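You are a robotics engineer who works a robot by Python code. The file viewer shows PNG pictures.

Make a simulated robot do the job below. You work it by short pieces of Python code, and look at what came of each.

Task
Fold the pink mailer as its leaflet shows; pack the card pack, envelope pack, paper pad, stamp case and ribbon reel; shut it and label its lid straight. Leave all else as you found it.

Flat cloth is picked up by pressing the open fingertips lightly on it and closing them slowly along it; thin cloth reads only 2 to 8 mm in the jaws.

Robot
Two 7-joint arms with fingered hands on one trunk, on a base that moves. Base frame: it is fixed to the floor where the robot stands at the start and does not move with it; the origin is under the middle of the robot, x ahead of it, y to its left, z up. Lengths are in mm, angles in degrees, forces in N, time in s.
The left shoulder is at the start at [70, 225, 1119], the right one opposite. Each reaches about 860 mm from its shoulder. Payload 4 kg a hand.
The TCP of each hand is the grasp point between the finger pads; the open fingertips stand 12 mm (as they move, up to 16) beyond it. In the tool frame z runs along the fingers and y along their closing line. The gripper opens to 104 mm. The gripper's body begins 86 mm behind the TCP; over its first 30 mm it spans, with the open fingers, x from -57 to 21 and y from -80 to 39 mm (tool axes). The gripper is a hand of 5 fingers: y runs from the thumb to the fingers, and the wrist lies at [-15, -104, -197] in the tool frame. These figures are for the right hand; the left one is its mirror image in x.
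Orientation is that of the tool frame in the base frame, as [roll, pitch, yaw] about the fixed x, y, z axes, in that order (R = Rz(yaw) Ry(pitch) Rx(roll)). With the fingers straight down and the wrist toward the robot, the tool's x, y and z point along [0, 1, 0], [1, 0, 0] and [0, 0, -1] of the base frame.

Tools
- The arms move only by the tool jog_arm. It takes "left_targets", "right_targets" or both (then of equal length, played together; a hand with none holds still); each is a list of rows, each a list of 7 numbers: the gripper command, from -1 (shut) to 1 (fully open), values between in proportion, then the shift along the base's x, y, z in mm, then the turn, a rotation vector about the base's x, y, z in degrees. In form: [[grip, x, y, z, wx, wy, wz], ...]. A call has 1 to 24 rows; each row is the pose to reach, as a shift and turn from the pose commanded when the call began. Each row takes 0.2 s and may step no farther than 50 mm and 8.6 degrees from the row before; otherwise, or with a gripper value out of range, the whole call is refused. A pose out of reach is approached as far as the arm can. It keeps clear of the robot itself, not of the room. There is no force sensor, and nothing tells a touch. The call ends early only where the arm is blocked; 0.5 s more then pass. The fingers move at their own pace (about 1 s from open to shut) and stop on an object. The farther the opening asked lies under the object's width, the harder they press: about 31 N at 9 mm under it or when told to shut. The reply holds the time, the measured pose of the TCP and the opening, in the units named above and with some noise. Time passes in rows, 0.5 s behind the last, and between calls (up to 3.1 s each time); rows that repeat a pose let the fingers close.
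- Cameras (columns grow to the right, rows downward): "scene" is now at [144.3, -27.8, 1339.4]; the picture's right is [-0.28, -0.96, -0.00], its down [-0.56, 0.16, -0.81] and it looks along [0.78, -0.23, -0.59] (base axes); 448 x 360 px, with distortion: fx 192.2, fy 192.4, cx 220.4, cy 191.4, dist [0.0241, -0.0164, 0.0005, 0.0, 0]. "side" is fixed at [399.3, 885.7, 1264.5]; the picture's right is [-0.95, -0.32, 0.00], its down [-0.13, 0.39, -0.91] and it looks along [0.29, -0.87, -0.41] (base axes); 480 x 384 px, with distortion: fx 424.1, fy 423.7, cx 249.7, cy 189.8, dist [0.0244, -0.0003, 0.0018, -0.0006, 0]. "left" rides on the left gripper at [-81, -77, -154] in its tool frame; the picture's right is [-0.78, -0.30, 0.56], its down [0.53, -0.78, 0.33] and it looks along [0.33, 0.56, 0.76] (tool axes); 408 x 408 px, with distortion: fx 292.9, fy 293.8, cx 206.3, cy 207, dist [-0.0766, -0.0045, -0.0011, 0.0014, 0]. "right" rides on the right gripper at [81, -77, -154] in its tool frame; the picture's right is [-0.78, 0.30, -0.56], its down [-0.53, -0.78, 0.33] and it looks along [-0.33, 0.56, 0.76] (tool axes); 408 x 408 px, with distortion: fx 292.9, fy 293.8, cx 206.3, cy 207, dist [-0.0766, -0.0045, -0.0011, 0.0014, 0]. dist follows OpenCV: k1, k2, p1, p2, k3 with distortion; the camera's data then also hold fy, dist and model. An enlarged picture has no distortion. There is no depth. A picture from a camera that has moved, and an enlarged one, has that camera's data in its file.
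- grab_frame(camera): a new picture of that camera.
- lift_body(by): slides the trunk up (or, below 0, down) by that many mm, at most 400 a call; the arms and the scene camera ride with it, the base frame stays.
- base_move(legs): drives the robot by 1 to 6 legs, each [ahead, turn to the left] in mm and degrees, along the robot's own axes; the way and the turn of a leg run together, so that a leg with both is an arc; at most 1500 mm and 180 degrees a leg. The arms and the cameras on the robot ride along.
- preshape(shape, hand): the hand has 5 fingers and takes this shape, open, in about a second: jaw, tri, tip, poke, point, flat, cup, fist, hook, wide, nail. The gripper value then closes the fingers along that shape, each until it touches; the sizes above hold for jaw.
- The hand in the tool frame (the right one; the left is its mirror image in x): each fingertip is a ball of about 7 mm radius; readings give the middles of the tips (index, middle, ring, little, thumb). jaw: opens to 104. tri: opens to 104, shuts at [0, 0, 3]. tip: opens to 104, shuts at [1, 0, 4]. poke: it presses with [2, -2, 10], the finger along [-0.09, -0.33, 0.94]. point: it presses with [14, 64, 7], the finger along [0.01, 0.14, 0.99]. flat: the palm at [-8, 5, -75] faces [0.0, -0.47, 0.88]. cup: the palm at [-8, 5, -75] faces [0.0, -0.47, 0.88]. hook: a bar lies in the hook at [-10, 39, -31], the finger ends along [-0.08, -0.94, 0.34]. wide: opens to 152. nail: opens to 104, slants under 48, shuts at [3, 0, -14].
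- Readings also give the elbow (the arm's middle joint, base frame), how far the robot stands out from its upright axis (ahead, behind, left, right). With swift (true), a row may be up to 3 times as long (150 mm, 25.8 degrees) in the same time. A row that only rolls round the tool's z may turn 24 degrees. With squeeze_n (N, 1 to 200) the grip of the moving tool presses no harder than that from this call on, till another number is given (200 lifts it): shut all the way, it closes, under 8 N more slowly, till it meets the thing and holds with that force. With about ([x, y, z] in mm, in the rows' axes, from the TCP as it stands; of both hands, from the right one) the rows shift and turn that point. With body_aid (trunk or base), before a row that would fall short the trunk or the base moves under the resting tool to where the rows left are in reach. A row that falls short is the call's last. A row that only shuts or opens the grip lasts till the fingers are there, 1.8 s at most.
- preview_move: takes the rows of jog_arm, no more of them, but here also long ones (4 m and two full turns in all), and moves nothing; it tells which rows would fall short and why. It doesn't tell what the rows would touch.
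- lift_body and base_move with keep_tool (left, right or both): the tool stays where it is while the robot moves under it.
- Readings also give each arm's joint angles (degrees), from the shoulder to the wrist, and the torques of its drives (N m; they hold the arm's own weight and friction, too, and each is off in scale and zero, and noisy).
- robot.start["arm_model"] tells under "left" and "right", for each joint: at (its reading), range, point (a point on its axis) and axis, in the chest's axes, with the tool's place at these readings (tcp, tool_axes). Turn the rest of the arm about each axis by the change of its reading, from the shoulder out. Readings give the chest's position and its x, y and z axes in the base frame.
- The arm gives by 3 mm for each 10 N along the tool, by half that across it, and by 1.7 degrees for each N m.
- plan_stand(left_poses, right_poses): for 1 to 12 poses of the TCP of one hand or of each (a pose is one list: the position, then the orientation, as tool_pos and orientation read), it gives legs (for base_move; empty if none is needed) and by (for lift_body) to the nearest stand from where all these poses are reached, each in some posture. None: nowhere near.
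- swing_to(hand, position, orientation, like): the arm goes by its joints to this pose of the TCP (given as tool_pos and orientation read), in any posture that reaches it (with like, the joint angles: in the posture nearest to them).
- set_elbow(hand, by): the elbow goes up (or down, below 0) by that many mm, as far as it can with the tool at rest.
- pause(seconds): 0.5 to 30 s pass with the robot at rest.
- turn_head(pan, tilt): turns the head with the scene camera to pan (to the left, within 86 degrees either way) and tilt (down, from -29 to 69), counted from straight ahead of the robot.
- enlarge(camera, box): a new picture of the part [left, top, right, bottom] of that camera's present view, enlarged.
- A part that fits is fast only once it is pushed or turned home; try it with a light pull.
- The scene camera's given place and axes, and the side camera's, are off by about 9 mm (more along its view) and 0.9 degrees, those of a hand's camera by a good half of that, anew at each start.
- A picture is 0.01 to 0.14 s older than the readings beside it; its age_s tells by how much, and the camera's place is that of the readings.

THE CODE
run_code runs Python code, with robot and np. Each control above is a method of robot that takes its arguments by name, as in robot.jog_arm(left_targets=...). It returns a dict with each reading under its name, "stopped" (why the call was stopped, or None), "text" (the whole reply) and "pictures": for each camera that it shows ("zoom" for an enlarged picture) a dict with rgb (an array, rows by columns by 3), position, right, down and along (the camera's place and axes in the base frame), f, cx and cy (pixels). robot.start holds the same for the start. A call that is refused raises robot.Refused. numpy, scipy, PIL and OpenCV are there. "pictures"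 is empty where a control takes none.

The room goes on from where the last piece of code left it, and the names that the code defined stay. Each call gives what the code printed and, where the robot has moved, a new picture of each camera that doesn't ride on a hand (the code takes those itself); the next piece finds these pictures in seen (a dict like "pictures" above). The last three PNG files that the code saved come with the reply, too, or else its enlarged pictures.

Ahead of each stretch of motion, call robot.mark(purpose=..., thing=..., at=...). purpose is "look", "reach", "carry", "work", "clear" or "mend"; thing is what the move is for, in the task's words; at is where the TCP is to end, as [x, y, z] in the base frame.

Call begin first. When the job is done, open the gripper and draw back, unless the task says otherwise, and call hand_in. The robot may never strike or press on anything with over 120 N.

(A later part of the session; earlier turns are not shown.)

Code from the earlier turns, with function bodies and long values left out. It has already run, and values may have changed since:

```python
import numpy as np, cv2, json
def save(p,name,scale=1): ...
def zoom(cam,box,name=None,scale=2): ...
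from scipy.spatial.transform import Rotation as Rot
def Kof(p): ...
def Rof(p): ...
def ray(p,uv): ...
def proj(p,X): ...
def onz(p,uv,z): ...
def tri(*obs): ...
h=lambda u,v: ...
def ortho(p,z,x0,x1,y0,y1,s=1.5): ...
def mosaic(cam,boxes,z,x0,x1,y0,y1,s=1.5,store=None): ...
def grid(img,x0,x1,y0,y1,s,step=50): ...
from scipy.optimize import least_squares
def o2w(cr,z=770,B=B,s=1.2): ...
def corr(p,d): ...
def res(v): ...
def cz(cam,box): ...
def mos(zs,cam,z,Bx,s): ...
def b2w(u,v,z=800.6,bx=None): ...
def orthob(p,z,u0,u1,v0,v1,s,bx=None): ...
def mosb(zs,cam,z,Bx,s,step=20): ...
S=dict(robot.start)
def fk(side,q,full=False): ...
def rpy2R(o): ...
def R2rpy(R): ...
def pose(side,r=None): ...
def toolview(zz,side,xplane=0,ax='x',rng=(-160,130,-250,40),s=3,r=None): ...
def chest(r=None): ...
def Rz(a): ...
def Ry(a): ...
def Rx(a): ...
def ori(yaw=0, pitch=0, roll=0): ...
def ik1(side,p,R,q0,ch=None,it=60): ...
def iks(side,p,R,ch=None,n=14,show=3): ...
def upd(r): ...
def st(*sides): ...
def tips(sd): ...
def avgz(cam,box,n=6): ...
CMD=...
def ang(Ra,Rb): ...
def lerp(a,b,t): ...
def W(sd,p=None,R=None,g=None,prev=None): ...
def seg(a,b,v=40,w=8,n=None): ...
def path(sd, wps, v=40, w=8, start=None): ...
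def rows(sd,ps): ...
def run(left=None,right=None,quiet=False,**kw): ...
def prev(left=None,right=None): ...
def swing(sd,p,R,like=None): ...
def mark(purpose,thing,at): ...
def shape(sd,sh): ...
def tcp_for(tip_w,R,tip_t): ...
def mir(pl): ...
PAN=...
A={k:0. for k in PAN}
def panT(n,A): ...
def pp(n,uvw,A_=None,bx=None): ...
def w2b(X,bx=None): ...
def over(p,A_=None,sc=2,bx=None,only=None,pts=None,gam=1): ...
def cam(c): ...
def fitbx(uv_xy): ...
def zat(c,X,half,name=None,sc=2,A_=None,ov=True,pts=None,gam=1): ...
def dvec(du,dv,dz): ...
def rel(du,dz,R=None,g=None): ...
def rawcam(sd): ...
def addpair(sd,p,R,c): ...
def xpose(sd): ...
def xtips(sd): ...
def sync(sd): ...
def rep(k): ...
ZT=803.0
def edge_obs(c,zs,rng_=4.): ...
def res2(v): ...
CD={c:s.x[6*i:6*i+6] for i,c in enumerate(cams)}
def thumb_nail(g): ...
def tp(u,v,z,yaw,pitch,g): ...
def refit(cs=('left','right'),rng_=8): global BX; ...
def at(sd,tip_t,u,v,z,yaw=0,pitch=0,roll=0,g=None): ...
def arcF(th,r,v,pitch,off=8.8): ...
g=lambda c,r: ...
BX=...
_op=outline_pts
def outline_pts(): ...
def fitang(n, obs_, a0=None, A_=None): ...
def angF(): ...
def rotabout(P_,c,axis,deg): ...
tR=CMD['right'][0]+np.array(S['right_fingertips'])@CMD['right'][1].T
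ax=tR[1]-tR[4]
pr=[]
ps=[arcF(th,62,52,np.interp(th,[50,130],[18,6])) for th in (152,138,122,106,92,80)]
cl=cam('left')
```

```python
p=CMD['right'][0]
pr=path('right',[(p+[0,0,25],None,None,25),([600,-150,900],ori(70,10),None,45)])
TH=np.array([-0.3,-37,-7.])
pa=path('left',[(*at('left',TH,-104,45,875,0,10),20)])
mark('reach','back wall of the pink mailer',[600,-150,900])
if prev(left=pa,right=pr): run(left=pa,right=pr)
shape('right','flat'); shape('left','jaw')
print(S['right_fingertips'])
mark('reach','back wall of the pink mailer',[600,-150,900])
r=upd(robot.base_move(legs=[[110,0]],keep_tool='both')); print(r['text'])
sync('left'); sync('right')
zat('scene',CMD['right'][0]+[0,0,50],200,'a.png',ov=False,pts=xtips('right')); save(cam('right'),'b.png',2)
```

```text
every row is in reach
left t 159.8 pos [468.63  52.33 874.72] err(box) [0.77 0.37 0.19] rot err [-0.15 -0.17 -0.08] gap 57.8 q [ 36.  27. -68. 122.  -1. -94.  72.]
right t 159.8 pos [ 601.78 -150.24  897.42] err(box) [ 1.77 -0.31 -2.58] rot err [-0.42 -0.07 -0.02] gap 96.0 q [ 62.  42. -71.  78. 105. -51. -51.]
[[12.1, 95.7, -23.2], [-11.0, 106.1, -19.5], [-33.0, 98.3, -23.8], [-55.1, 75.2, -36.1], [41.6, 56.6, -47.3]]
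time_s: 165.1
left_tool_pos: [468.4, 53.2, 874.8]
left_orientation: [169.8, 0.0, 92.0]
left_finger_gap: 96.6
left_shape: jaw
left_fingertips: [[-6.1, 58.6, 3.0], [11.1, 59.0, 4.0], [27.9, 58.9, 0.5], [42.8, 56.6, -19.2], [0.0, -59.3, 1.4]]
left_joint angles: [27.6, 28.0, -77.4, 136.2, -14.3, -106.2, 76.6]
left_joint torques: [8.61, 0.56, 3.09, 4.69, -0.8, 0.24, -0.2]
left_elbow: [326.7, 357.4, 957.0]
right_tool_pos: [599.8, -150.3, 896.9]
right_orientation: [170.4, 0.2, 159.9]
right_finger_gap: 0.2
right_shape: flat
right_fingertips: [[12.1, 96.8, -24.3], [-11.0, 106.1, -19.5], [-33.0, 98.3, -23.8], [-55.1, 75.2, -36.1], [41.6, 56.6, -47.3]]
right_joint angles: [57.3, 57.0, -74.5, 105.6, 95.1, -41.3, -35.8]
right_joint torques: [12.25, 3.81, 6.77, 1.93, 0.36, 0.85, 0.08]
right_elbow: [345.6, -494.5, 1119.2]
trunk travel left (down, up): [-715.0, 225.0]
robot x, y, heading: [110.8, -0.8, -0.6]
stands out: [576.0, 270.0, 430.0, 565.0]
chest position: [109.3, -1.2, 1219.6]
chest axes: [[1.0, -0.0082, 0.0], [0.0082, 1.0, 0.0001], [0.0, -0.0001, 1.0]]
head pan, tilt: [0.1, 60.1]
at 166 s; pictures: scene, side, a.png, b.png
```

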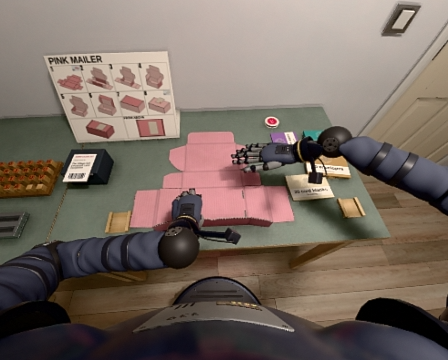

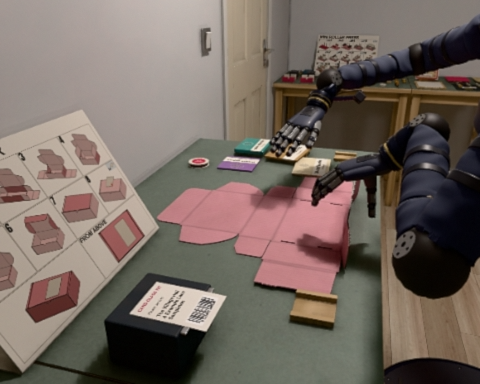

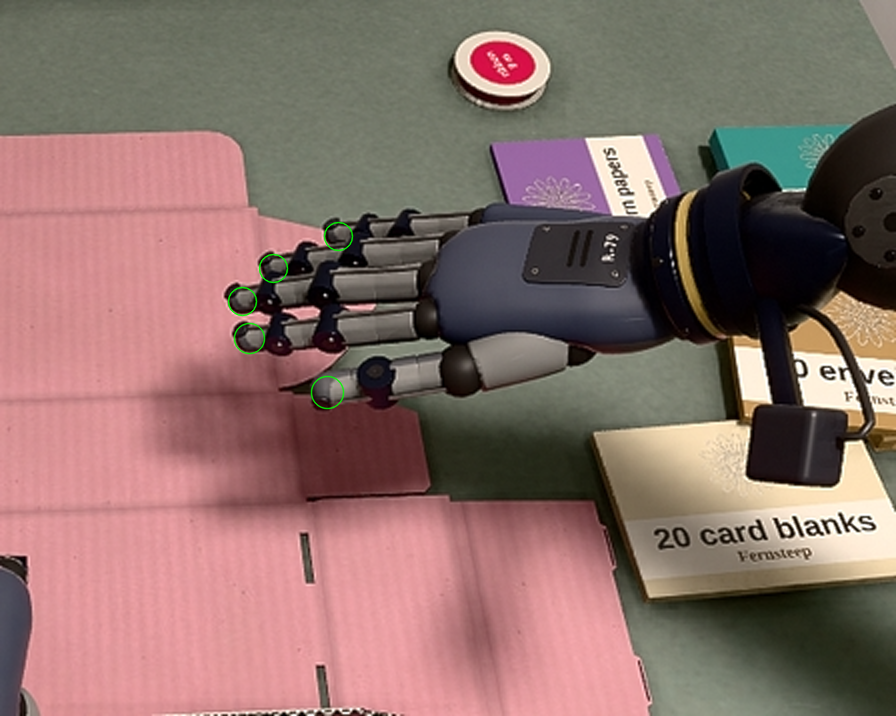

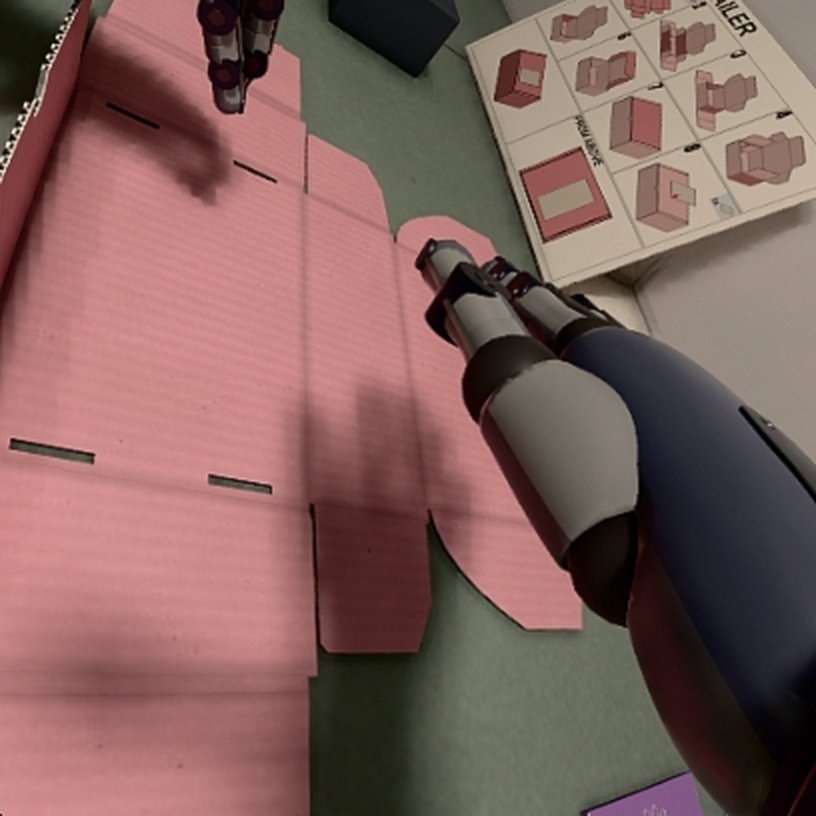

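```python
def outline_pts(): return [(uv,n) for uv,n in _op() if uv[0]>-74]
def refit(cs=('scene','left','right','side'),rng_=5):
    global BX
    ZS={}
    for c in cs:
        if c in('left','right'): bs=[[x,y,x+204,y+204] for x in (0,204) for y in (0,204)]
        else:
            p=cam(c); H,Wd=p['rgb'].shape[:2]; bs=[]
            for u,v in ((0,200),(0,-200),(0,0),(230,0)):
                px=proj(p,b2w(u,v,ZT))[0]; hw=50 if c=='scene' else 70
                bs.append([max(0,px[0]-hw),max(0,px[1]-hw*.8),min(Wd,px[0]+hw),min(H,px[1]+hw*.8)])
        ZS[c]=[zoom(c,b_) for b_ in bs]
    for rg in (rng_,3):
        EO=sum([edge_obs(c,ZS[c],rg) for c in cs],[])
        Xs=[(onz(corr(z,CD[c]),px,ZT),uv,n) for c,z,px,uv,n in EO]
        f=lambda x:np.array([(w2b(X,{'c':x[:2],'yaw':x[2]})[:2]-uv)@n for X,uv,n in Xs])
        s=least_squares(f,[*BX['c'],BX['yaw']],loss='cauchy',f_scale=1.0); BX={'c':s.x[:2],'yaw':s.x[2]}
    print('BX',s.x,len(EO),np.percentile(np.abs(s.fun),[50,90]))
refit()
KN=np.array([[12,38,-74],[-9,40,-76],[-28,38,-76],[-45,33,-77.]])
JO=np.array([[6,59,3],[-11,59,4],[-28,60,0],[-43,57,-19],[0,-60,2.]]); JS=np.array([[6,7,4],[-11,7,4],[-27,8,0],[-42,10,-12],[0,-8,3.]])
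FLAT=np.array([[12.1,96,-24],[-11,106,-19.5],[-33,98.3,-23.8],[-55,75,-36],[41.6,56.6,-47.3]])
def jawtips(g): return JS+(JO-JS)*(g+1)/2
def chain(k,t,L,ratio,sign):
    d=np.linalg.norm((t-k)[1:]); best=None
    def end(a): 
        an=np.cumsum([0,a,a*ratio])[:len(L)]; return np.cumsum([[l*np.cos(x),l*np.sin(x)] for l,x in zip(L,an)],0)
    aa=np.linspace(0,1.9,60); a=aa[np.argmin([abs(np.linalg.norm(end(x)[-1])-d) for x in aa])]
    e=end(a*sign); rot=np.arctan2((t-k)[2],(t-k)[1])-np.arctan2(e[-1,1],e[-1,0]); c,s_=np.cos(rot),np.sin(rot)
    e=e@np.array([[c,s_],[-s_,c]])*d/np.linalg.norm(e[-1]); fr=np.cumsum(L)/sum(L)
    return [k]+[np.array([k[0]+(t[0]-k[0])*f,k[1]+y,k[2]+z]) for f,(y,z) in zip(fr,e)]
_hc={}
def hand(sd,tipsR):
    key=(sd,np.round(tipsR).tobytes())
    if key in _hc: return _hc[key]
    o=[]
    def cap(a,b,ra,rb,nm):
        a=np.array(a,float);b=np.array(b,float); n=max(2,int(np.linalg.norm(b-a)/6)+1)
        for t in np.linspace(0,1,n): o.append((*(a+(b-a)*t),ra+(rb-ra)*t,nm))
    cap([-15,-104,-197],[-15,-85,-172],38,33,'wrist'); cap([-15,-85,-172],[-15,-66,-146],33,30,'flange')
    for x in (8,-15,-42): cap([-15+(x+15)*.6,-45,-115],[x,34,-77],16,13,'palm')
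    cap([81,-77,-154],[81,-77,-154],24,24,'camera'); cap([15,-80,-165],[75,-79,-158],9,9,'strut')
    for i,nm in enumerate(('index','middle','ring','little')):
        sc=(.95,1,.96,.8)[i]; ch=chain(KN[i],np.array(tipsR[i],float),[42*sc,27*sc,18*sc],.7,1)
        for j in range(3): cap(ch[j],ch[j+1],(9,8.5,7.5)[j],(8.5,7.5,7.3)[j],nm+('' if j<2 else 'tip'))
    t=np.array(tipsR[4],float)
    if t[0]>25: ch=[np.array([22,-32,-98.]),np.array([30,4,-76.]),np.array([37,38,-57.]),t]
    else:
        k=np.array([0,-28,-90.]); m=k+(np.array([0,-42+max(0,t[1]+59)*.32,-52.])-k); ip=np.array([0,-50+max(0,t[1]+59)*.62,-16.]); ch=[k,m,ip,t]
    cap(ch[0],ch[1],15,13,'thumbbase'); cap(ch[1],ch[2],10,8.3,'thumb'); cap(ch[2],ch[3],8,7.3,'thumbtip')
    C=np.array([x[:3] for x in o]); 
    if sd=='left': C[:,0]*=-1
    _hc[key]=(C,np.array([x[3] for x in o]),[x[4] for x in o]); return _hc[key]
def clear(sd,ps_,tipsR,A_=None,bx=None,T=None,only=None):
    C,r,nm=hand(sd,tipsR); X=C@ps_[1].T+ps_[0]; out={}
    zt=X[:,2]-r-800; zt[X[:,0]+r<388]=99; i=zt.argmin(); out['table']=(zt[i],nm[i])
    if T is not None: X=(X-T[1])@T[0]
    Xb=w2b(X,bx)
    for n in (only or PAN):
        R,t=panT(n,{**A,**(A_ or {})}); L=(Xb-t)@R; poly=np.array(PAN[n][2],np.float32)
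        near=np.abs(L[:,2]+1.5)<r+30
        if not near.any(): continue
        d=np.full(len(L),99.)
        for i in np.where(near)[0]:
            e=max(0,-cv2.pointPolygonTest(poly,(float(L[i,0]),float(L[i,1])),True)); d[i]=np.hypot(e,max(0,abs(L[i,2]+1.5)-1.5))-r[i]
        i=d.argmin(); out[n]=(d[i],nm[i])
    return out
def cs(o,lim=8): return ' '.join('%s:%.0f(%s)'%(k,v[0],v[1]) for k,v in o.items() if v[0]<lim)
def hh(pl_,tl,pr_,tr):
    C,r,n=hand('left',tl); C2,r2,n2=hand('right',tr); X=C@pl_[1].T+pl_[0]; Y=C2@pr_[1].T+pr_[0]
    d=np.linalg.norm(X[:,None]-Y[None],axis=2)-r[:,None]-r2[None]; i,j=np.unravel_index(d.argmin(),d.shape); return '%.0f(%s-%s)'%(d[i,j],n[i],n2[j])
for dz in (0,80):
    ch=(np.array([109.3,-1,1219.6+dz]),np.eye(3)); print(dz)
    for nm,P_ in (('pinch',at('left',[0,0,3],-78,5,848,0,0)),('lift',at('left',[0,0,3],-78,5,958,0,-15)),('hold',at('left',[0,0,3],-75,5,810,0,0))):
        print(nm); iks('left',*P_[:2],ch,show=2)
    for nm,P_ in (('R1',at('right',FLAT[1],205,-150,808,85,15)),('R1b',at('right',FLAT[1],195,-145,808,65,15)),('R2',at('right',FLAT[1],25,-85,860,110,-10))):
        print(nm); iks('right',*P_[:2],ch,show=1)
```

```text
BX [536.77   8.74   1.9 ] 186 [0.47 1.62]
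0
pinch
   left margin 13 [-15. -10. -40. 128. -37. -88.  24.] elbow [111. 152. 904.]
   left margin 11 [  10.   11.  -59.  128.  -19. -104.   55.] elbow [245. 273. 899.]
lift
   left margin 5 [  69.   20.  -81.  130.   54. -110.  102.] elbow [ 476.  320. 1109.]
   left margin 0 [  62.   19.  -75.  130.   49. -115.   97.] elbow [ 463.  313. 1076.]
hold
   left margin 20 [  3.  11. -55. 123. -22. -95.  53.] elbow [210. 271. 894.]
   left margin 16 [ 12.  16. -64. 123. -16. -99.  63.] elbow [256. 298. 906.]
R1
   right none
R1b
   right margin 59 [ 36.  38. -46.  64. 105. -52. -77.] elbow [ 349. -418. 1011.]
R2
   right margin 43 [ 66.  45. -82.  91.  99. -72. -72.] elbow [ 408. -444. 1123.]
80
pinch
   left margin 26 [ -1.  12. -54. 118. -25. -87.  55.] elbow [187. 274. 973.]
   left margin 26 [-11.   3. -44. 118. -31. -80.  42.] elbow [131. 226. 972.]
lift
   left margin 18 [  80.   20. -107.  126.   50.  -88.  113.] elbow [ 491.  318. 1242.]
   left margin 18 [  74.   21. -101.  126. -133.   93.  -71.] elbow [ 480.  325. 1209.]
hold
   left margin 33 [ -1.  13. -55. 111. -25. -81.  58.] elbow [186. 280. 974.]
   left margin 32 [ -5.   9. -50. 111. -27. -78.  53.] elbow [164. 263. 972.]
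R1
   right none
R1b
   right margin 41 [ 49.  33. -85.  43. -30.  43.  74.] elbow [ 397. -391. 1114.]
R2
   right margin 50 [ 60.  41. -85.  82.  97. -65. -79.] elbow [ 408. -426. 1170.]
at 170 s; pictures: 485_zoom.png, 486_zoom.png, 487_zoom.png
```

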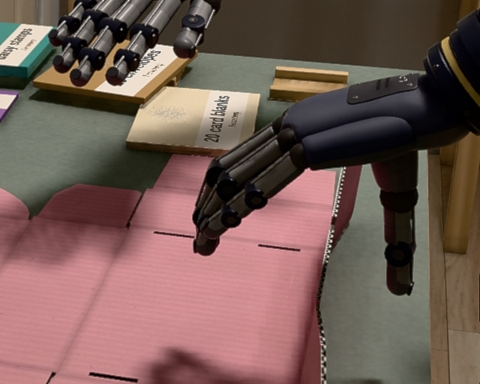

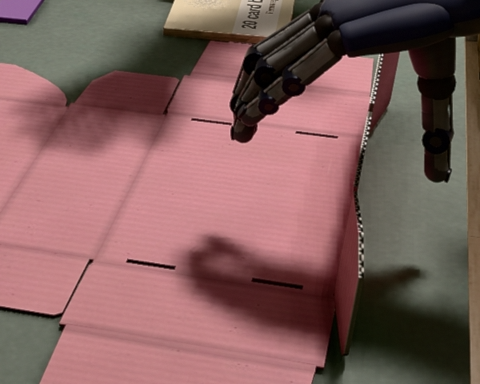

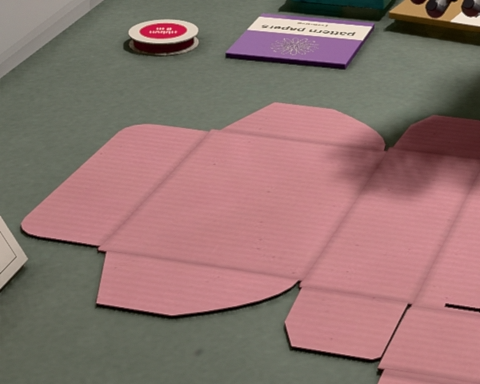

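```python
def clear(sd,ps_,tipsR,A_=None,bx=None,only=None,skip=None,vec=False):
    C,r,nm=hand(sd,tipsR); X=C@ps_[1].T+ps_[0]; out={}
    msk=np.array([skip is not None and n in skip for n in nm])
    zt=X[:,2]-r-800; zt[X[:,0]+r<388]=99; i=zt.argmin(); out['table']=(zt[i],nm[i])
    zc=np.full(len(X),99.)
    for (x0,x1,y0,y1,zh) in CLUT:
        dd=np.linalg.norm(X-np.clip(X,[x0,y0,700],[x1,y1,zh]),axis=1)-r; zc=np.minimum(zc,dd)
    i=zc.argmin(); out['things']=(zc[i],nm[i])
    Xb=w2b(X,bx)
    for n in (only or PAN):
        R,t=panT(n,{**A,**(A_ or {})}); L=(Xb-t)@R; a=np.array(PAN[n][2],float); b=np.roll(a,-1,0); e=b-a
        q=L[:,None,:2]-a[None]; tt=np.clip((q*e).sum(2)/(e*e).sum(1),0,1); de=np.linalg.norm(q-tt[...,None]*e,axis=2).min(1)
        with np.errstate(all='ignore'):
            ins=(((a[:,1]>L[:,None,1])!=(b[:,1]>L[:,None,1]))&(L[:,None,0]<e[:,0]*(L[:,None,1]-a[:,1])/e[:,1]+a[:,0])).sum(1)%2==1
        de[ins]=0; d=np.hypot(de,np.maximum(0,np.abs(L[:,2]+1.5)-1.5))-r; d[msk]=99
        i=d.argmin(); out[n]=(d[i],nm[i])
    return out
CLUT=[(550,672,-432,-268,812),(645,775,-530,-350,826),(775,900,-365,-243,808),(790,915,-540,-385,832),(920,995,-295,-225,820),(485,565,-512,-432,814),(440,522,276,358,814),(620,770,395,530,895),(830,1060,150,580,840)]
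BXp={'c':np.array([518.,2.]),'yaw':-2.}
def backstate(th,r,v,f=.7):
    lid=f*th*max(0,r-75.5)/r*1.07; fl=f*th*max(0,-v-105.5)/r*1.66 if r>78 else 0
    pn='B' if r<=75.5 else ('fR' if v<-105.5 else 'lid'); AA={'B':th,'lid':lid,'fR':fl}
    return AA,pp(pn,(74.5+r,v,-3-7.3),AA,BXp)
from scipy.optimize import minimize
ch=chest(); q=np.array([40,35,-50,50,105,-52,-77.]); x=np.array([75,20,0.]); plan=[]
sched=[(8,112,-143),(16,112,-141),(26,110,-139),(38,108,-136),(50,105,-133),(62,100,-128),(74,92,-118),(84,80,-105),(94,68,-95),(105,64,-90),(116,63,-88),(126,63,-88),(136,63,-88)]
def mk(x,c): R=Rz(BXp['yaw'])@ori(*x); return [tcp_for(c,R,FLAT[0]),R,1.]
for th,r_,v_ in sched:
    AA,c=backstate(th,r_,v_); x0=x.copy(); q0=q.copy()
    def cost(x):
        P_=mk(x,c); o=clear('right',P_,FLAT,AA,BXp,('B','eBR','lid','fR','oR','iR','tuck'),skip=('indextip',))
        pen=sum(max(0,(0 if k=='table' else 3)-d)**2 for k,(d,_) in o.items())
        w=P_[0]+P_[1]@np.array([-15,-104,-197.]); pen+=max(0,np.linalg.norm(w-ch[0]-[70,-225,0])-615)**2*.3
        return pen+((x-x0)**2).sum()*.02
    x=min((minimize(cost,x0+d,method='Nelder-Mead',options=dict(maxfev=120,initial_simplex=x0+d+np.vstack([np.zeros(3),8*np.eye(3)]))) for d in (np.zeros(3),np.array([5,-5,12.]))),key=lambda s:s.fun).x
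    P_=mk(x,c); q,ok=ik1('right',P_[0],P_[1],q0); plan.append((th,r_,v_,x.copy()))
    print(th,np.round(x),np.round(w2b(c,BXp)),ok,np.round(q),cs(clear('right',P_,FLAT,AA,BXp,skip=('indextip',)),6))
```

```text
8 [65. 16.  7.] [ 186. -143.    9.] True [ 35.  40. -47.  64. 110. -53. -74.] table:-1(ringtip) fR:-3(middle)
16 [54. 10.  4.] [ 183. -142.   27.] True [ 35.  51. -56.  86.  92. -38. -41.] fR:-3(index)
26 [45.  9. -3.] [ 173. -140.   47.] True [ 35.  57. -60. 102.  59. -32.  -4.] fR:-3(index)
38 [ 36.  16. -11.] [ 158. -137.   67.] True [ 19.  56. -49. 114.  20. -34.  24.] fR:-3(index)
50 [ 28.  27. -16.] [ 139. -134.   81.] True [  1.  48. -37. 118. -11. -33.  37.] fR:-3(index)
62 [ 20.  41. -19.] [ 119. -130.   88.] True [-15.  31. -23. 114. -42. -18.  46.] eFR:-6(camera) fR:-3(index)
74 [ 19.  51. -14.] [ 103. -120.   87.] True [-22.   8.  -6. 106. -59.  10.  50.] table:-0(camera) fR:-3(index)
84 [24. 51. -5.] [  91. -105.   78.] True [-21.  10.  -8. 103. -55.  14.  55.] table:-0(camera) B:4(index) eFR:4(flange) eBR:3(middle) lid:-1(index) fR:-3(index) iR:3(flange)
94 [ 23.  45. -15.] [ 79. -95.  67.] True [-23.  17. -15. 109. -61.  -1.  55.] table:-0(camera) B:-3(index) eFR:-9(flange) eBR:-3(middle) lid:-4(index) fR:-4(middle)
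105 [18. 48. -6.] [ 66. -90.  63.] True [-28.  -2.  -5. 106. -64.  13.  53.] table:0(wrist) base:6(thumbbase) F:1(thumbbase) B:-6(index) eFR:-16(palm) eBR:-6(middle) lid:-6(index) fR:1(middle) oR:2(thumbbase)
116 [27. 32.  2.] [ 55. -88.  59.] True [-13.  43. -39. 119. -39. -24.  69.] B:-4(index) eFR:-15(palm) eBR:-5(middle) lid:-8(index) fR:-4(middle)
126 [42. 19. 12.] [ 45. -88.  55.] True [ 22.  64. -69. 120.  10. -15.  54.] B:4(index) eBR:2(middle) lid:2(index) fR:-8(index)
136 [63. 21. 14.] [ 35. -88.  49.] True [  74.   59. -126.  104.   24.   16.   48.] fR:2(index)
at 170 s; pictures: none, as the robot has not moved
```

```python
Tt=np.array([[1,0,0],[0,.766,.643],[0,-.643,.766]]); Tt=Tt/np.linalg.norm(Tt,axis=1)[:,None]
def flatB(th,r,v,i,j,bx=None,lag=0,off=7.3,tip=FLAT[1]):
    bx=bx or BX
    Rl=np.array([[1,0,0],[0,np.cos(np.radians(i)),-np.sin(np.radians(i))],[0,np.sin(np.radians(i)),np.cos(np.radians(i))]]).T@Tt
    R=Rz(bx['yaw'])@Ry(-(th-lag))@Rz(j)@Rl
    c=pp('B',(74.5+r,v,-3-off),{'B':th},bx); return [tcp_for(c,R,tip),R,1.]
sched=[(13,64,-98,15,0),(22,64,-97,11,3),(32,64,-95,5,8),(44,63,-93,-2,14),(56,62,-90,-8,18),(70,62,-88,-12,20),(85,62,-88,-14,20),(100,62,-88,-16,20),(118,62,-88,-20,20),(136,62,-88,-24,20)]
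P_=flatB(*sched[0],BXp); o=iks('right',P_[0],P_[1],n=30,show=6)
for q0 in [o[0][1],o[-1][1]]:
  q=q0
  for s_ in sched:
    P_=flatB(*s_,BXp); q,ok=ik1('right',P_[0],P_[1],q)
    print(s_[0],ok,np.round(q),cs(clear('right',P_,FLAT,{'B':s_[0]},BXp,skip=('middletip',)),6))
print(S['right_joint angles'])
```

```text
right margin 42 [  40.   39.  -64.   57.  -21.   73. -130.] elbow [ 356. -422. 1021.]
   right margin 41 [  42.   40.  -68.   57.  -19.   73. -131.] elbow [ 359. -424. 1027.]
   right margin 40 [  35.   36.  -52.   57.  -32.   75. -125.] elbow [ 345. -411. 1003.]
   right margin 39 [  35.   36.  -50.   57.  -33.   76. -125.] elbow [ 343. -410. 1000.]
   right margin 39 [  35.   36.  -50.   57.  -33.   76. -125.] elbow [ 343. -409. 1000.]
   right margin 38 [  33.   35.  -45.   57.  -37.   77. -123.] elbow [ 339. -404.  992.]
13 True [  40.   39.  -64.   57.  -21.   73. -130.] table:-6(little) B:-4(ringtip) eBR:-9(ring) lid:-5(indextip) fR:-6(indextip)
22 True [  41.   37.  -63.   52.  -22.   81. -139.] table:-5(little) B:-3(ringtip) eBR:-9(ring) lid:-5(indextip) fR:-5(indextip)
32 True [  44.   32.  -63.   42.  -25.   93. -149.] table:-2(little) things:2(wrist) B:-2(ringtip) eBR:-7(ring) lid:-4(indextip) fR:-2(indextip)
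44 True [  49.   26.  -64.   30.  -31.  105. -161.] table:4(little) B:-1(ringtip) eBR:-6(littletip) lid:-3(indextip) fR:-8(thumbtip)
56 True [  52.   24.  -66.   29.  -36.  109. -171.] B:-0(ringtip) eBR:-2(littletip) lid:-1(indextip) fR:-7(thumb)
70 True [  44.   25.  -39.   43.  -61.  111. -172.] B:0(ringtip) eBR:0(littletip) lid:-1(indextip) fR:-0(thumb)
85 False [  31.   21.  -14.   62.  -82.  115. -172.] B:0(ringtip) eBR:1(littletip) lid:-0(indextip) fR:3(thumb)
100 False [  21.   23.   -9.   76.  -85.  115. -172.] B:1(ringtip) eBR:2(littletip) lid:0(indextip) fR:5(thumbtip)
118 False [  14.    1.   20.   94. -114.  115. -172.] B:1(ringtip) eBR:5(littletip) lid:1(indextip)
136 False [ -13.   52.  -12.  104.  -81.   79. -172.] B:2(ringtip) eBR:6(ringtip) lid:2(indextip)
13 True [ 43.  40. -71.  57. 164. -72.  47.] table:-6(little) B:-4(ringtip) eBR:-9(ring) lid:-5(indextip) fR:-6(indextip)
22 True [ 43.  38. -69.  52. 163. -80.  38.] table:-5(little) B:-3(ringtip) eBR:-9(ring) lid:-5(indextip) fR:-5(indextip)
32 True [ 46.  32. -69.  42. 160. -92.  29.] table:-2(little) things:2(wrist) B:-2(ringtip) eBR:-7(ring) lid:-4(indextip) fR:-2(indextip)
44 True [  51.   26.  -70.   30.  154. -104.   18.] table:4(little) B:-1(ringtip) eBR:-6(littletip) lid:-3(indextip) fR:-8(thumbtip)
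56 True [  54.   25.  -72.   29.  149. -109.    8.] B:-0(ringtip) eBR:-2(littletip) lid:-1(indextip) fR:-7(thumb)
70 True [  54.   31.  -73.   43.  145. -102.   -0.] B:0(ringtip) eBR:0(littletip) lid:-1(indextip) fR:-0(thumb)
85 True [ 52.  39. -72.  59. 141. -92.  -8.] B:0(ringtip) eBR:1(littletip) lid:-0(indextip) fR:3(thumb)
100 True [ 50.  45. -71.  72. 135. -83. -16.] B:1(ringtip) eBR:2(littletip) lid:0(indextip) fR:5(thumbtip)
118 True [ 48.  51. -70.  84. 128. -73. -25.] B:1(ringtip) eBR:5(littletip) lid:1(indextip)
136 True [ 45.  57. -70.  96. 118. -62. -32.] B:2(ringtip) eBR:6(ringtip) lid:2(indextip)
[57.3, 57.0, -74.5, 105.6, 95.1, -41.3, -35.8]
at 170 s; pictures: none, as the robot has not moved
```

```python
INS=flatB(0,72,-100,15,0,BXp); INS[0]=INS[0]+[0,0,20.5]   # tips 10 mm over the table
print(w2b(INS[0]+FLAT@INS[1].T,BXp))
dW=INS[1]@Tt[0*0+1]
PRE=[INS[0]-105*dW+[0,0,6],INS[1],1.]
c0=CMD['right'][0]+CMD['right'][1]@FLAT[1]; c1=PRE[0]+PRE[1]@FLAT[1]
Rend0=PRE[1]@Rot.from_rotvec(Tt[1]*np.pi).as_matrix()
pr=[]
for sgn in (1,-1):
    Rm=CMD['right'][1]@Rot.from_rotvec(Tt[1]*np.pi/2*sgn).as_matrix()
    if Rm[2,0]>0: break
N=24
for k in range(1,N+1):
    t=k/N; Rb=lerp([c0,CMD['right'][1],1],[c1,Rend0,1],t)[1]; R=Rb@Rot.from_rotvec(Tt[1]*np.pi*t*sgn).as_matrix()
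    c=c0+(c1-c0)*(1-(1-t)**1.5)+np.array([15,0,25])*np.sin(np.pi*t); pr.append([tcp_for(c,R,FLAT[1]),R,1.])
print(ang(pr[-1][1],PRE[1]),max(ang(a[1],b[1]) for a,b in zip(pr,pr[1:])))
q=np.array(S['right_joint angles'])
for P_ in pr[2::3]:
    q,ok=ik1('right',P_[0],P_[1],q); print(ok,np.round(q),cs(clear('right',P_,FLAT),15))
wallc=pp('F',(-74.5-48,6,-1.5)); PL=[tcp_for(wallc,ori(BX['yaw'],4),[0,0,3]),ori(BX['yaw'],4),-0.3]
pa=path('left',[(PL[0]+[0,0,22],PL[1],0.5,10),(PL[0],PL[1],-0.3,6)])
for P_ in pa[::2]: print(cs(clear('left',P_,jawtips(P_[2])),10),hh(P_,jawtips(P_[2]),pr[0],FLAT))
prev(left=pa,right=pr)
```

```text
[[ 169.6  -109.42   15.81]
 [ 146.5  -100.     10.2 ]
 [ 124.5  -107.94   14.04]
 [ 102.5  -131.29   26.14]
 [ 199.1  -151.1    34.73]]
3.375647193759573e-14 7.274290361121116
True [ 55.  58. -73.  99. 112. -46. -33.] 
True [ 54.  58. -71.  92. 125. -53. -26.] 
True [ 53.  57. -71.  85. 136. -61. -17.] 
True [ 53.  56. -72.  78. 146. -68.  -5.] 
True [ 53.  54. -74.  70. 154. -74.   9.] 
True [ 53.  52. -76.  62. 161. -80.  25.] 
True [ 51.  48. -73.  53. 164. -85.  43.] 
True [ 49.  44. -69.  45. 164. -89.  64.] 
 135(index-indextip)
 125(index-thumbtip)
 114(index-thumbtip)
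 118(index-thumbtip)
 120(index-thumbtip)
every row is in reach
at 172 s; pictures: scene, side
```

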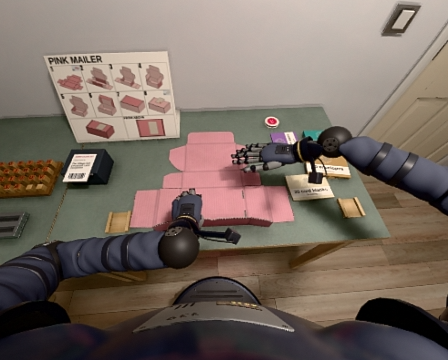

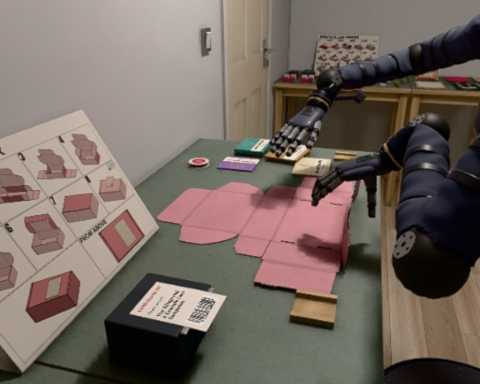

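```python
pa=pa+[[PL[0],PL[1],-0.6],[PL[0],PL[1],-1]]
mark('reach','front wall and back wall of the pink mailer',PL[0])
run(left=pa,right=pr,squeeze_n=18); print(S['left_fingertips'])
save(over(cam('left')),'a.png'); save(over(cam('scene')),'b.png')
```

```text
left t 178.3 pos [458.3   11.97 853.02] err(box) [ 0.16 -0.18  0.68] rot err [ 0.19 -0.28  0.03] gap 0.1 q [  27.   20.  -77.  129.  -10. -108.   76.]
right t 178.3 pos [ 665.82 -249.33  945.28] err(box) [-0.98  0.28  0.88] rot err [-0.14  0.19 -0.07] gap 0.2 q [ 40.  40. -44.  45. 145. -92.  71.]
[[-2.5, 1.3, 3.2], [11.1, 3.0, 3.0], [29.2, 0.8, 1.6], [43.3, 1.4, -12.4], [0.3, -10.7, 2.5]]
at 178 s; pictures: scene, side, a.png, b.png
```

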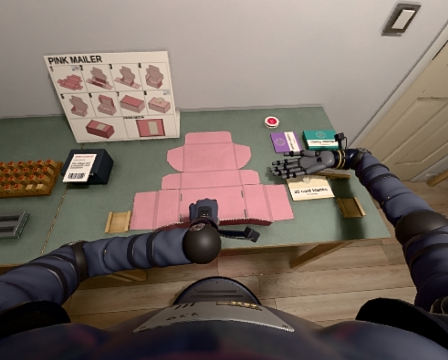

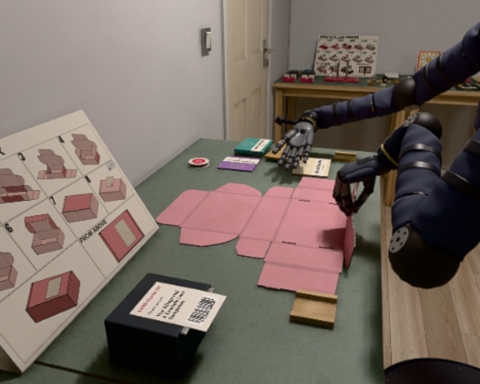

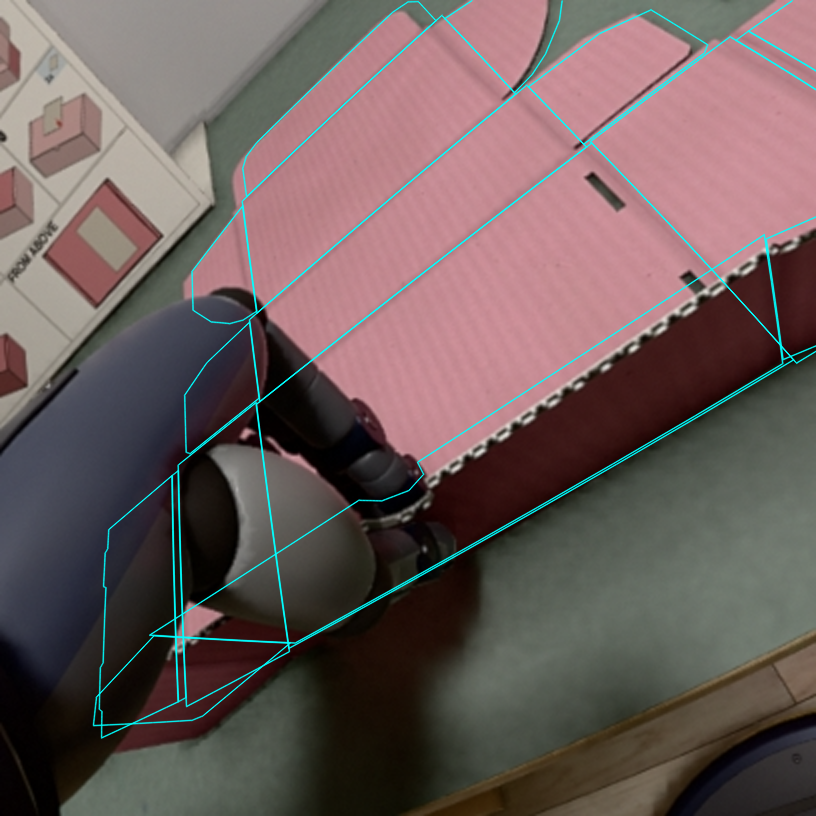

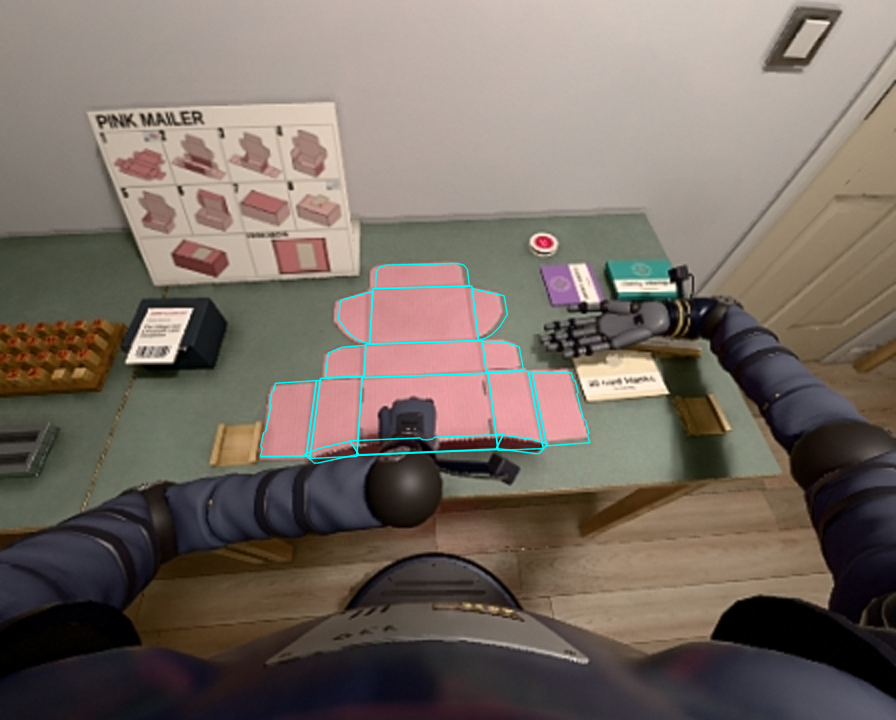

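```python
w2=pp('F',(-74.5-48,6,-1.5),None,BXp); print(w2,wallc)
Rl=ori(-3,2); PL2=[tcp_for(w2+[8,0,105],Rl,[0,0,3]),Rl,-1]
pa=path('left',[(PL[0]+[0,0,12],None,None,12),(PL2[0],Rl,None,18)])
mark('work','lift the pink mailer by its front wall',PL2[0])
if prev(left=pa): run(left=pa)
print(S['left_fingertips'])
zat('side',b2w(100,0,830),330,'a.png',ov=False); save(cam('right'),'b.png',2); zat('scene',b2w(100,-50,830),300,'c.png',ov=False)
```

```text
[439.99  10.73 849.35] [458.35  12.15 849.35]
every row is in reach
left t 181.8 pos [449.42  13.21 959.37] err(box) [1.61 2.43 2.02] rot err [ 0.22  0.07 -0.23] gap 0.1 q [  95.   13. -110.  140.   47.  -98.  127.]
[[-2.5, 1.3, 3.2], [11.4, 2.6, 2.6], [28.0, 1.3, -0.2], [43.3, 1.4, -12.4], [1.5, -11.0, 3.2]]
at 182 s; pictures: scene, side, a.png, b.png, c.png
```

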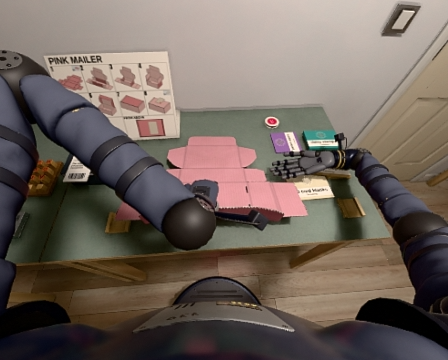

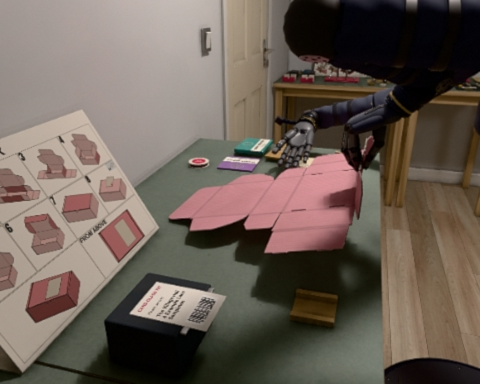

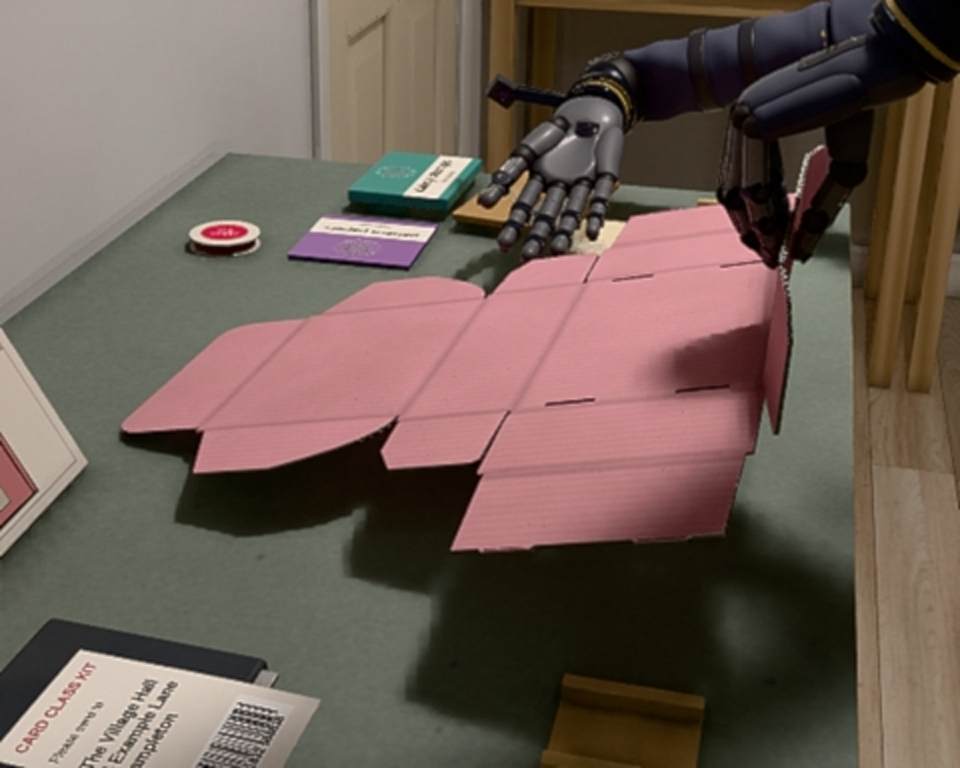

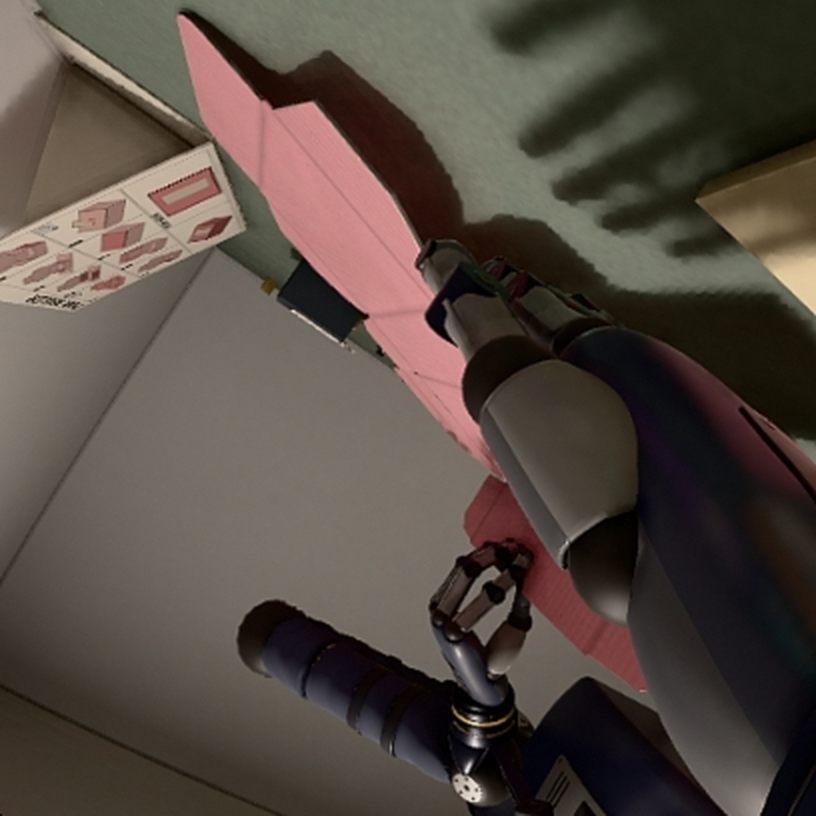

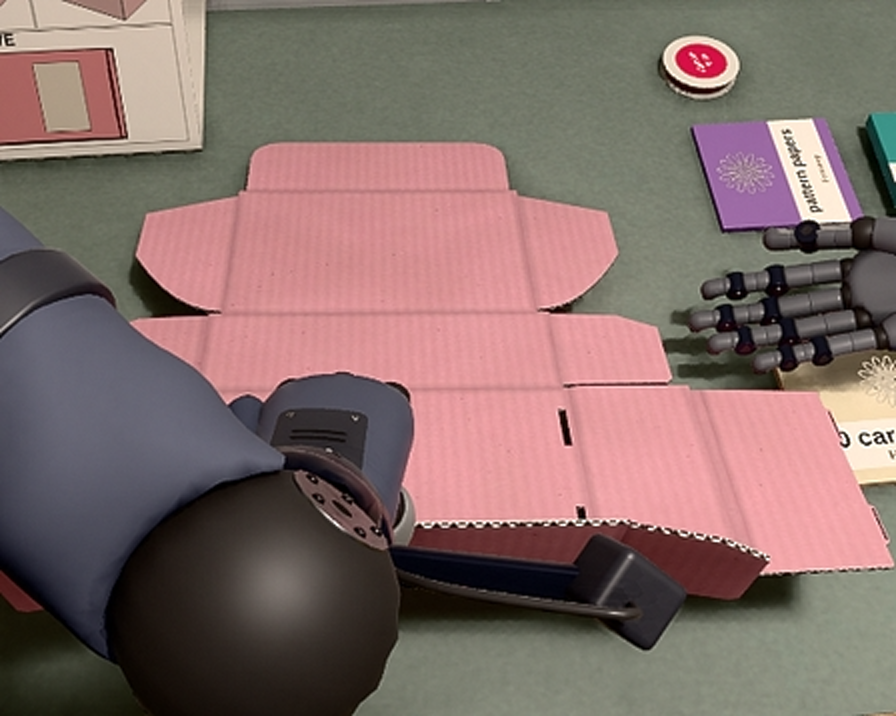

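```python
za=zat('side',b2w(100,0,830),330); zc=zat('scene',b2w(100,-50,830),300)
for nm,a,c in (('lidhingeR',(487,296),(539,311)),('backR',(584,283),(566,386)),('lidcornerR',(312,318),(517,191)),('earnear',(600,254),(671,380)),('flaptip',(380,281),(609,212)),('lidcornerL',(199,429),(238,192))):
    X,e=tri((za,h(*a)),(zc,h(*c))); print(nm,X,w2b(X,BXp),e)
print(w2b(xtips('right'),BXp))
```

```text
lidhingeR [663.34 -95.77 852.34] [148.67 -92.64  49.34] [0.1, 0.1]
backR [ 592.44 -105.73  868.3 ] [  78.15 -105.07   65.3 ] [0.1, 0.1]
lidcornerR [805.08 -92.91 816.73] [290.21 -84.83  13.73] [0.6, 0.6]
earnear [ 595.06 -171.59  868.2 ] [  83.07 -170.8    65.2 ] [1.3, 1.3]
flaptip [ 771.87 -158.3   828.18] [ 259.31 -151.34   25.18] [1.3, 1.3]
lidcornerL [799.17 119.22 823.28] [276.91 126.96  20.28] [0.0, 0.0]
[[ 168.37 -210.6    48.96]
 [ 145.27 -201.32   44.14]
 [ 123.27 -209.27   48.17]
 [ 101.18 -232.52   60.19]
 [ 197.88 -252.47   68.75]]
at 182 s; pictures: 509_zoom.png, 511_zoom.png
```

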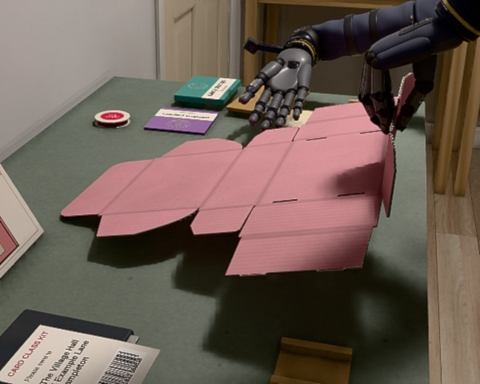

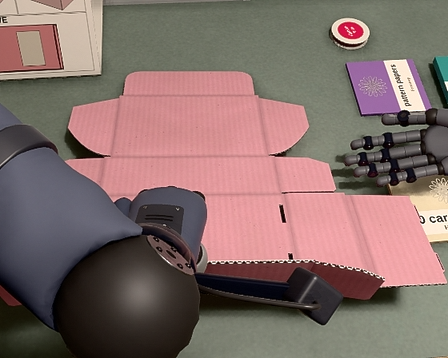

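```python
zl=zat('scene',[480,315,812],70); zr=zat('scene',[610,-340,810],130); zs=zat('side',[480,315,812],70)
B4=(420,540,255,375); a=grid(ortho(zl,812,*B4,4),*B4,4,10); b=grid(ortho(zs,812,*B4,4),*B4,4,10); save(np.hstack([a,b]),'a.png')
B5=(520,720,-460,-240); save(grid(ortho(zr,811,*B5,4),*B5,4,20),'b.png')
```

```text
at 182 s; pictures: a.png, b.png
```

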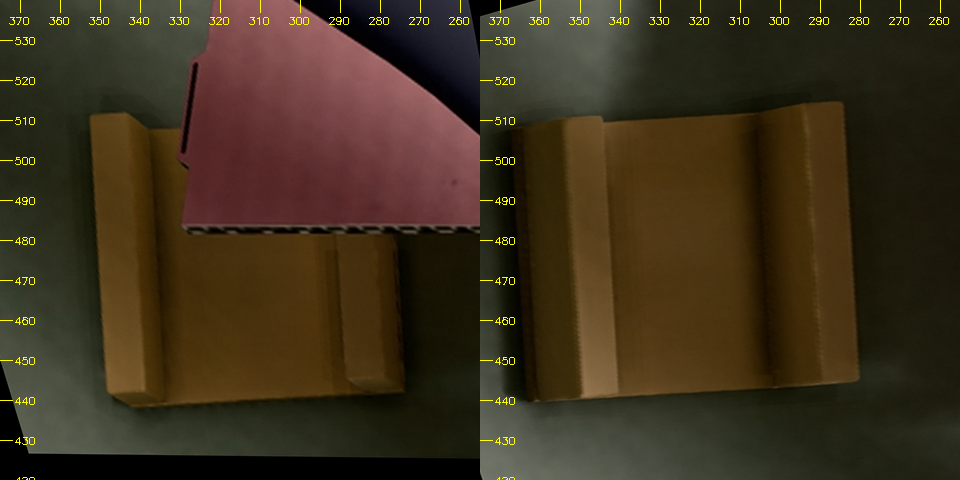

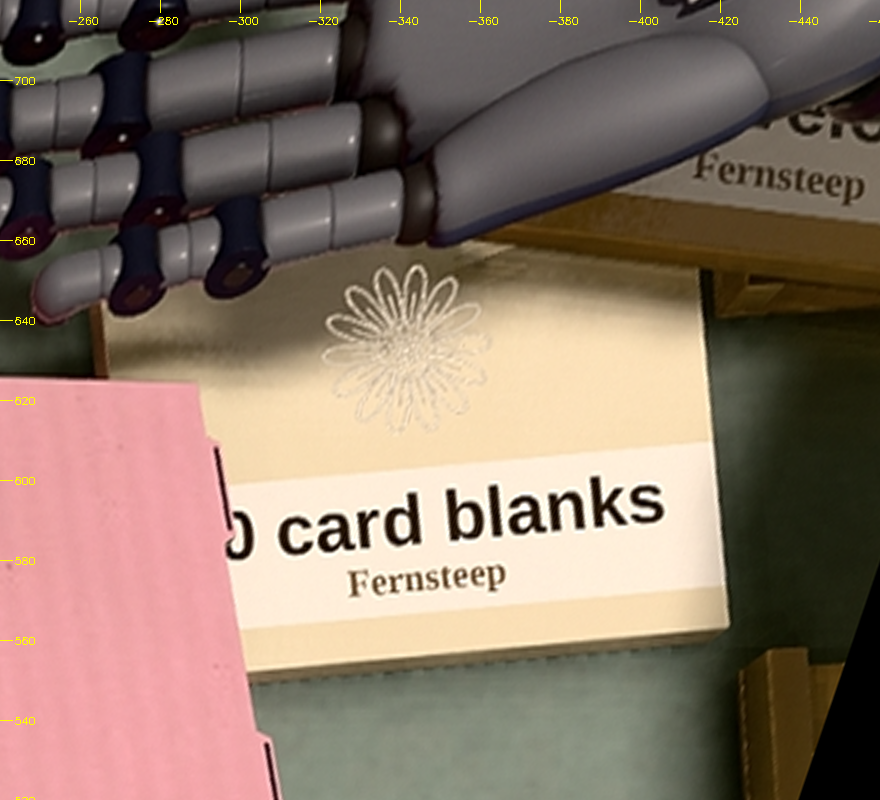

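```python
BXp={'c':np.array([518.,5.3]),'yaw':2.}
Ri=flatB(0,66,-100,15,0,{'c':BXp['c'],'yaw':0.},lag=11)[1]
ci=np.array([657,-93,813.5]); dW=Ri@Tt[1]
c0=CMD['right'][0]+CMD['right'][1]@FLAT[1]
pr=path('right',[(tcp_for(ci-88*dW+[0,0,-1],Ri,FLAT[1]),Ri,1,12),(tcp_for(ci,Ri,FLAT[1]),Ri,1,16)])
for P_ in pr[::2]: print(cs(clear('right',P_,FLAT,only=['tuck']),8))
mark('reach','back wall of the pink mailer',pr[-1][0])
if prev(right=pr): run(right=pr)
zat('side',b2w(100,-50,830),250,'a.png',ov=False); save(cam('right'),'b.png',2); zat('scene',b2w(100,-130,830),160,'c.png',ov=False,pts=xtips('right'))
```

```text
table:5(index)
every row is in reach
right t 184.4 pos [ 687.12 -136.66  909.04] err(box) [0.66 1.13 1.42] rot err [-0.14 -0.26 -0.12] gap 0.2 q [ 41.  28. -47.  44. 140. -84.  80.]
at 184 s; pictures: scene, side, a.png, b.png, c.png
```

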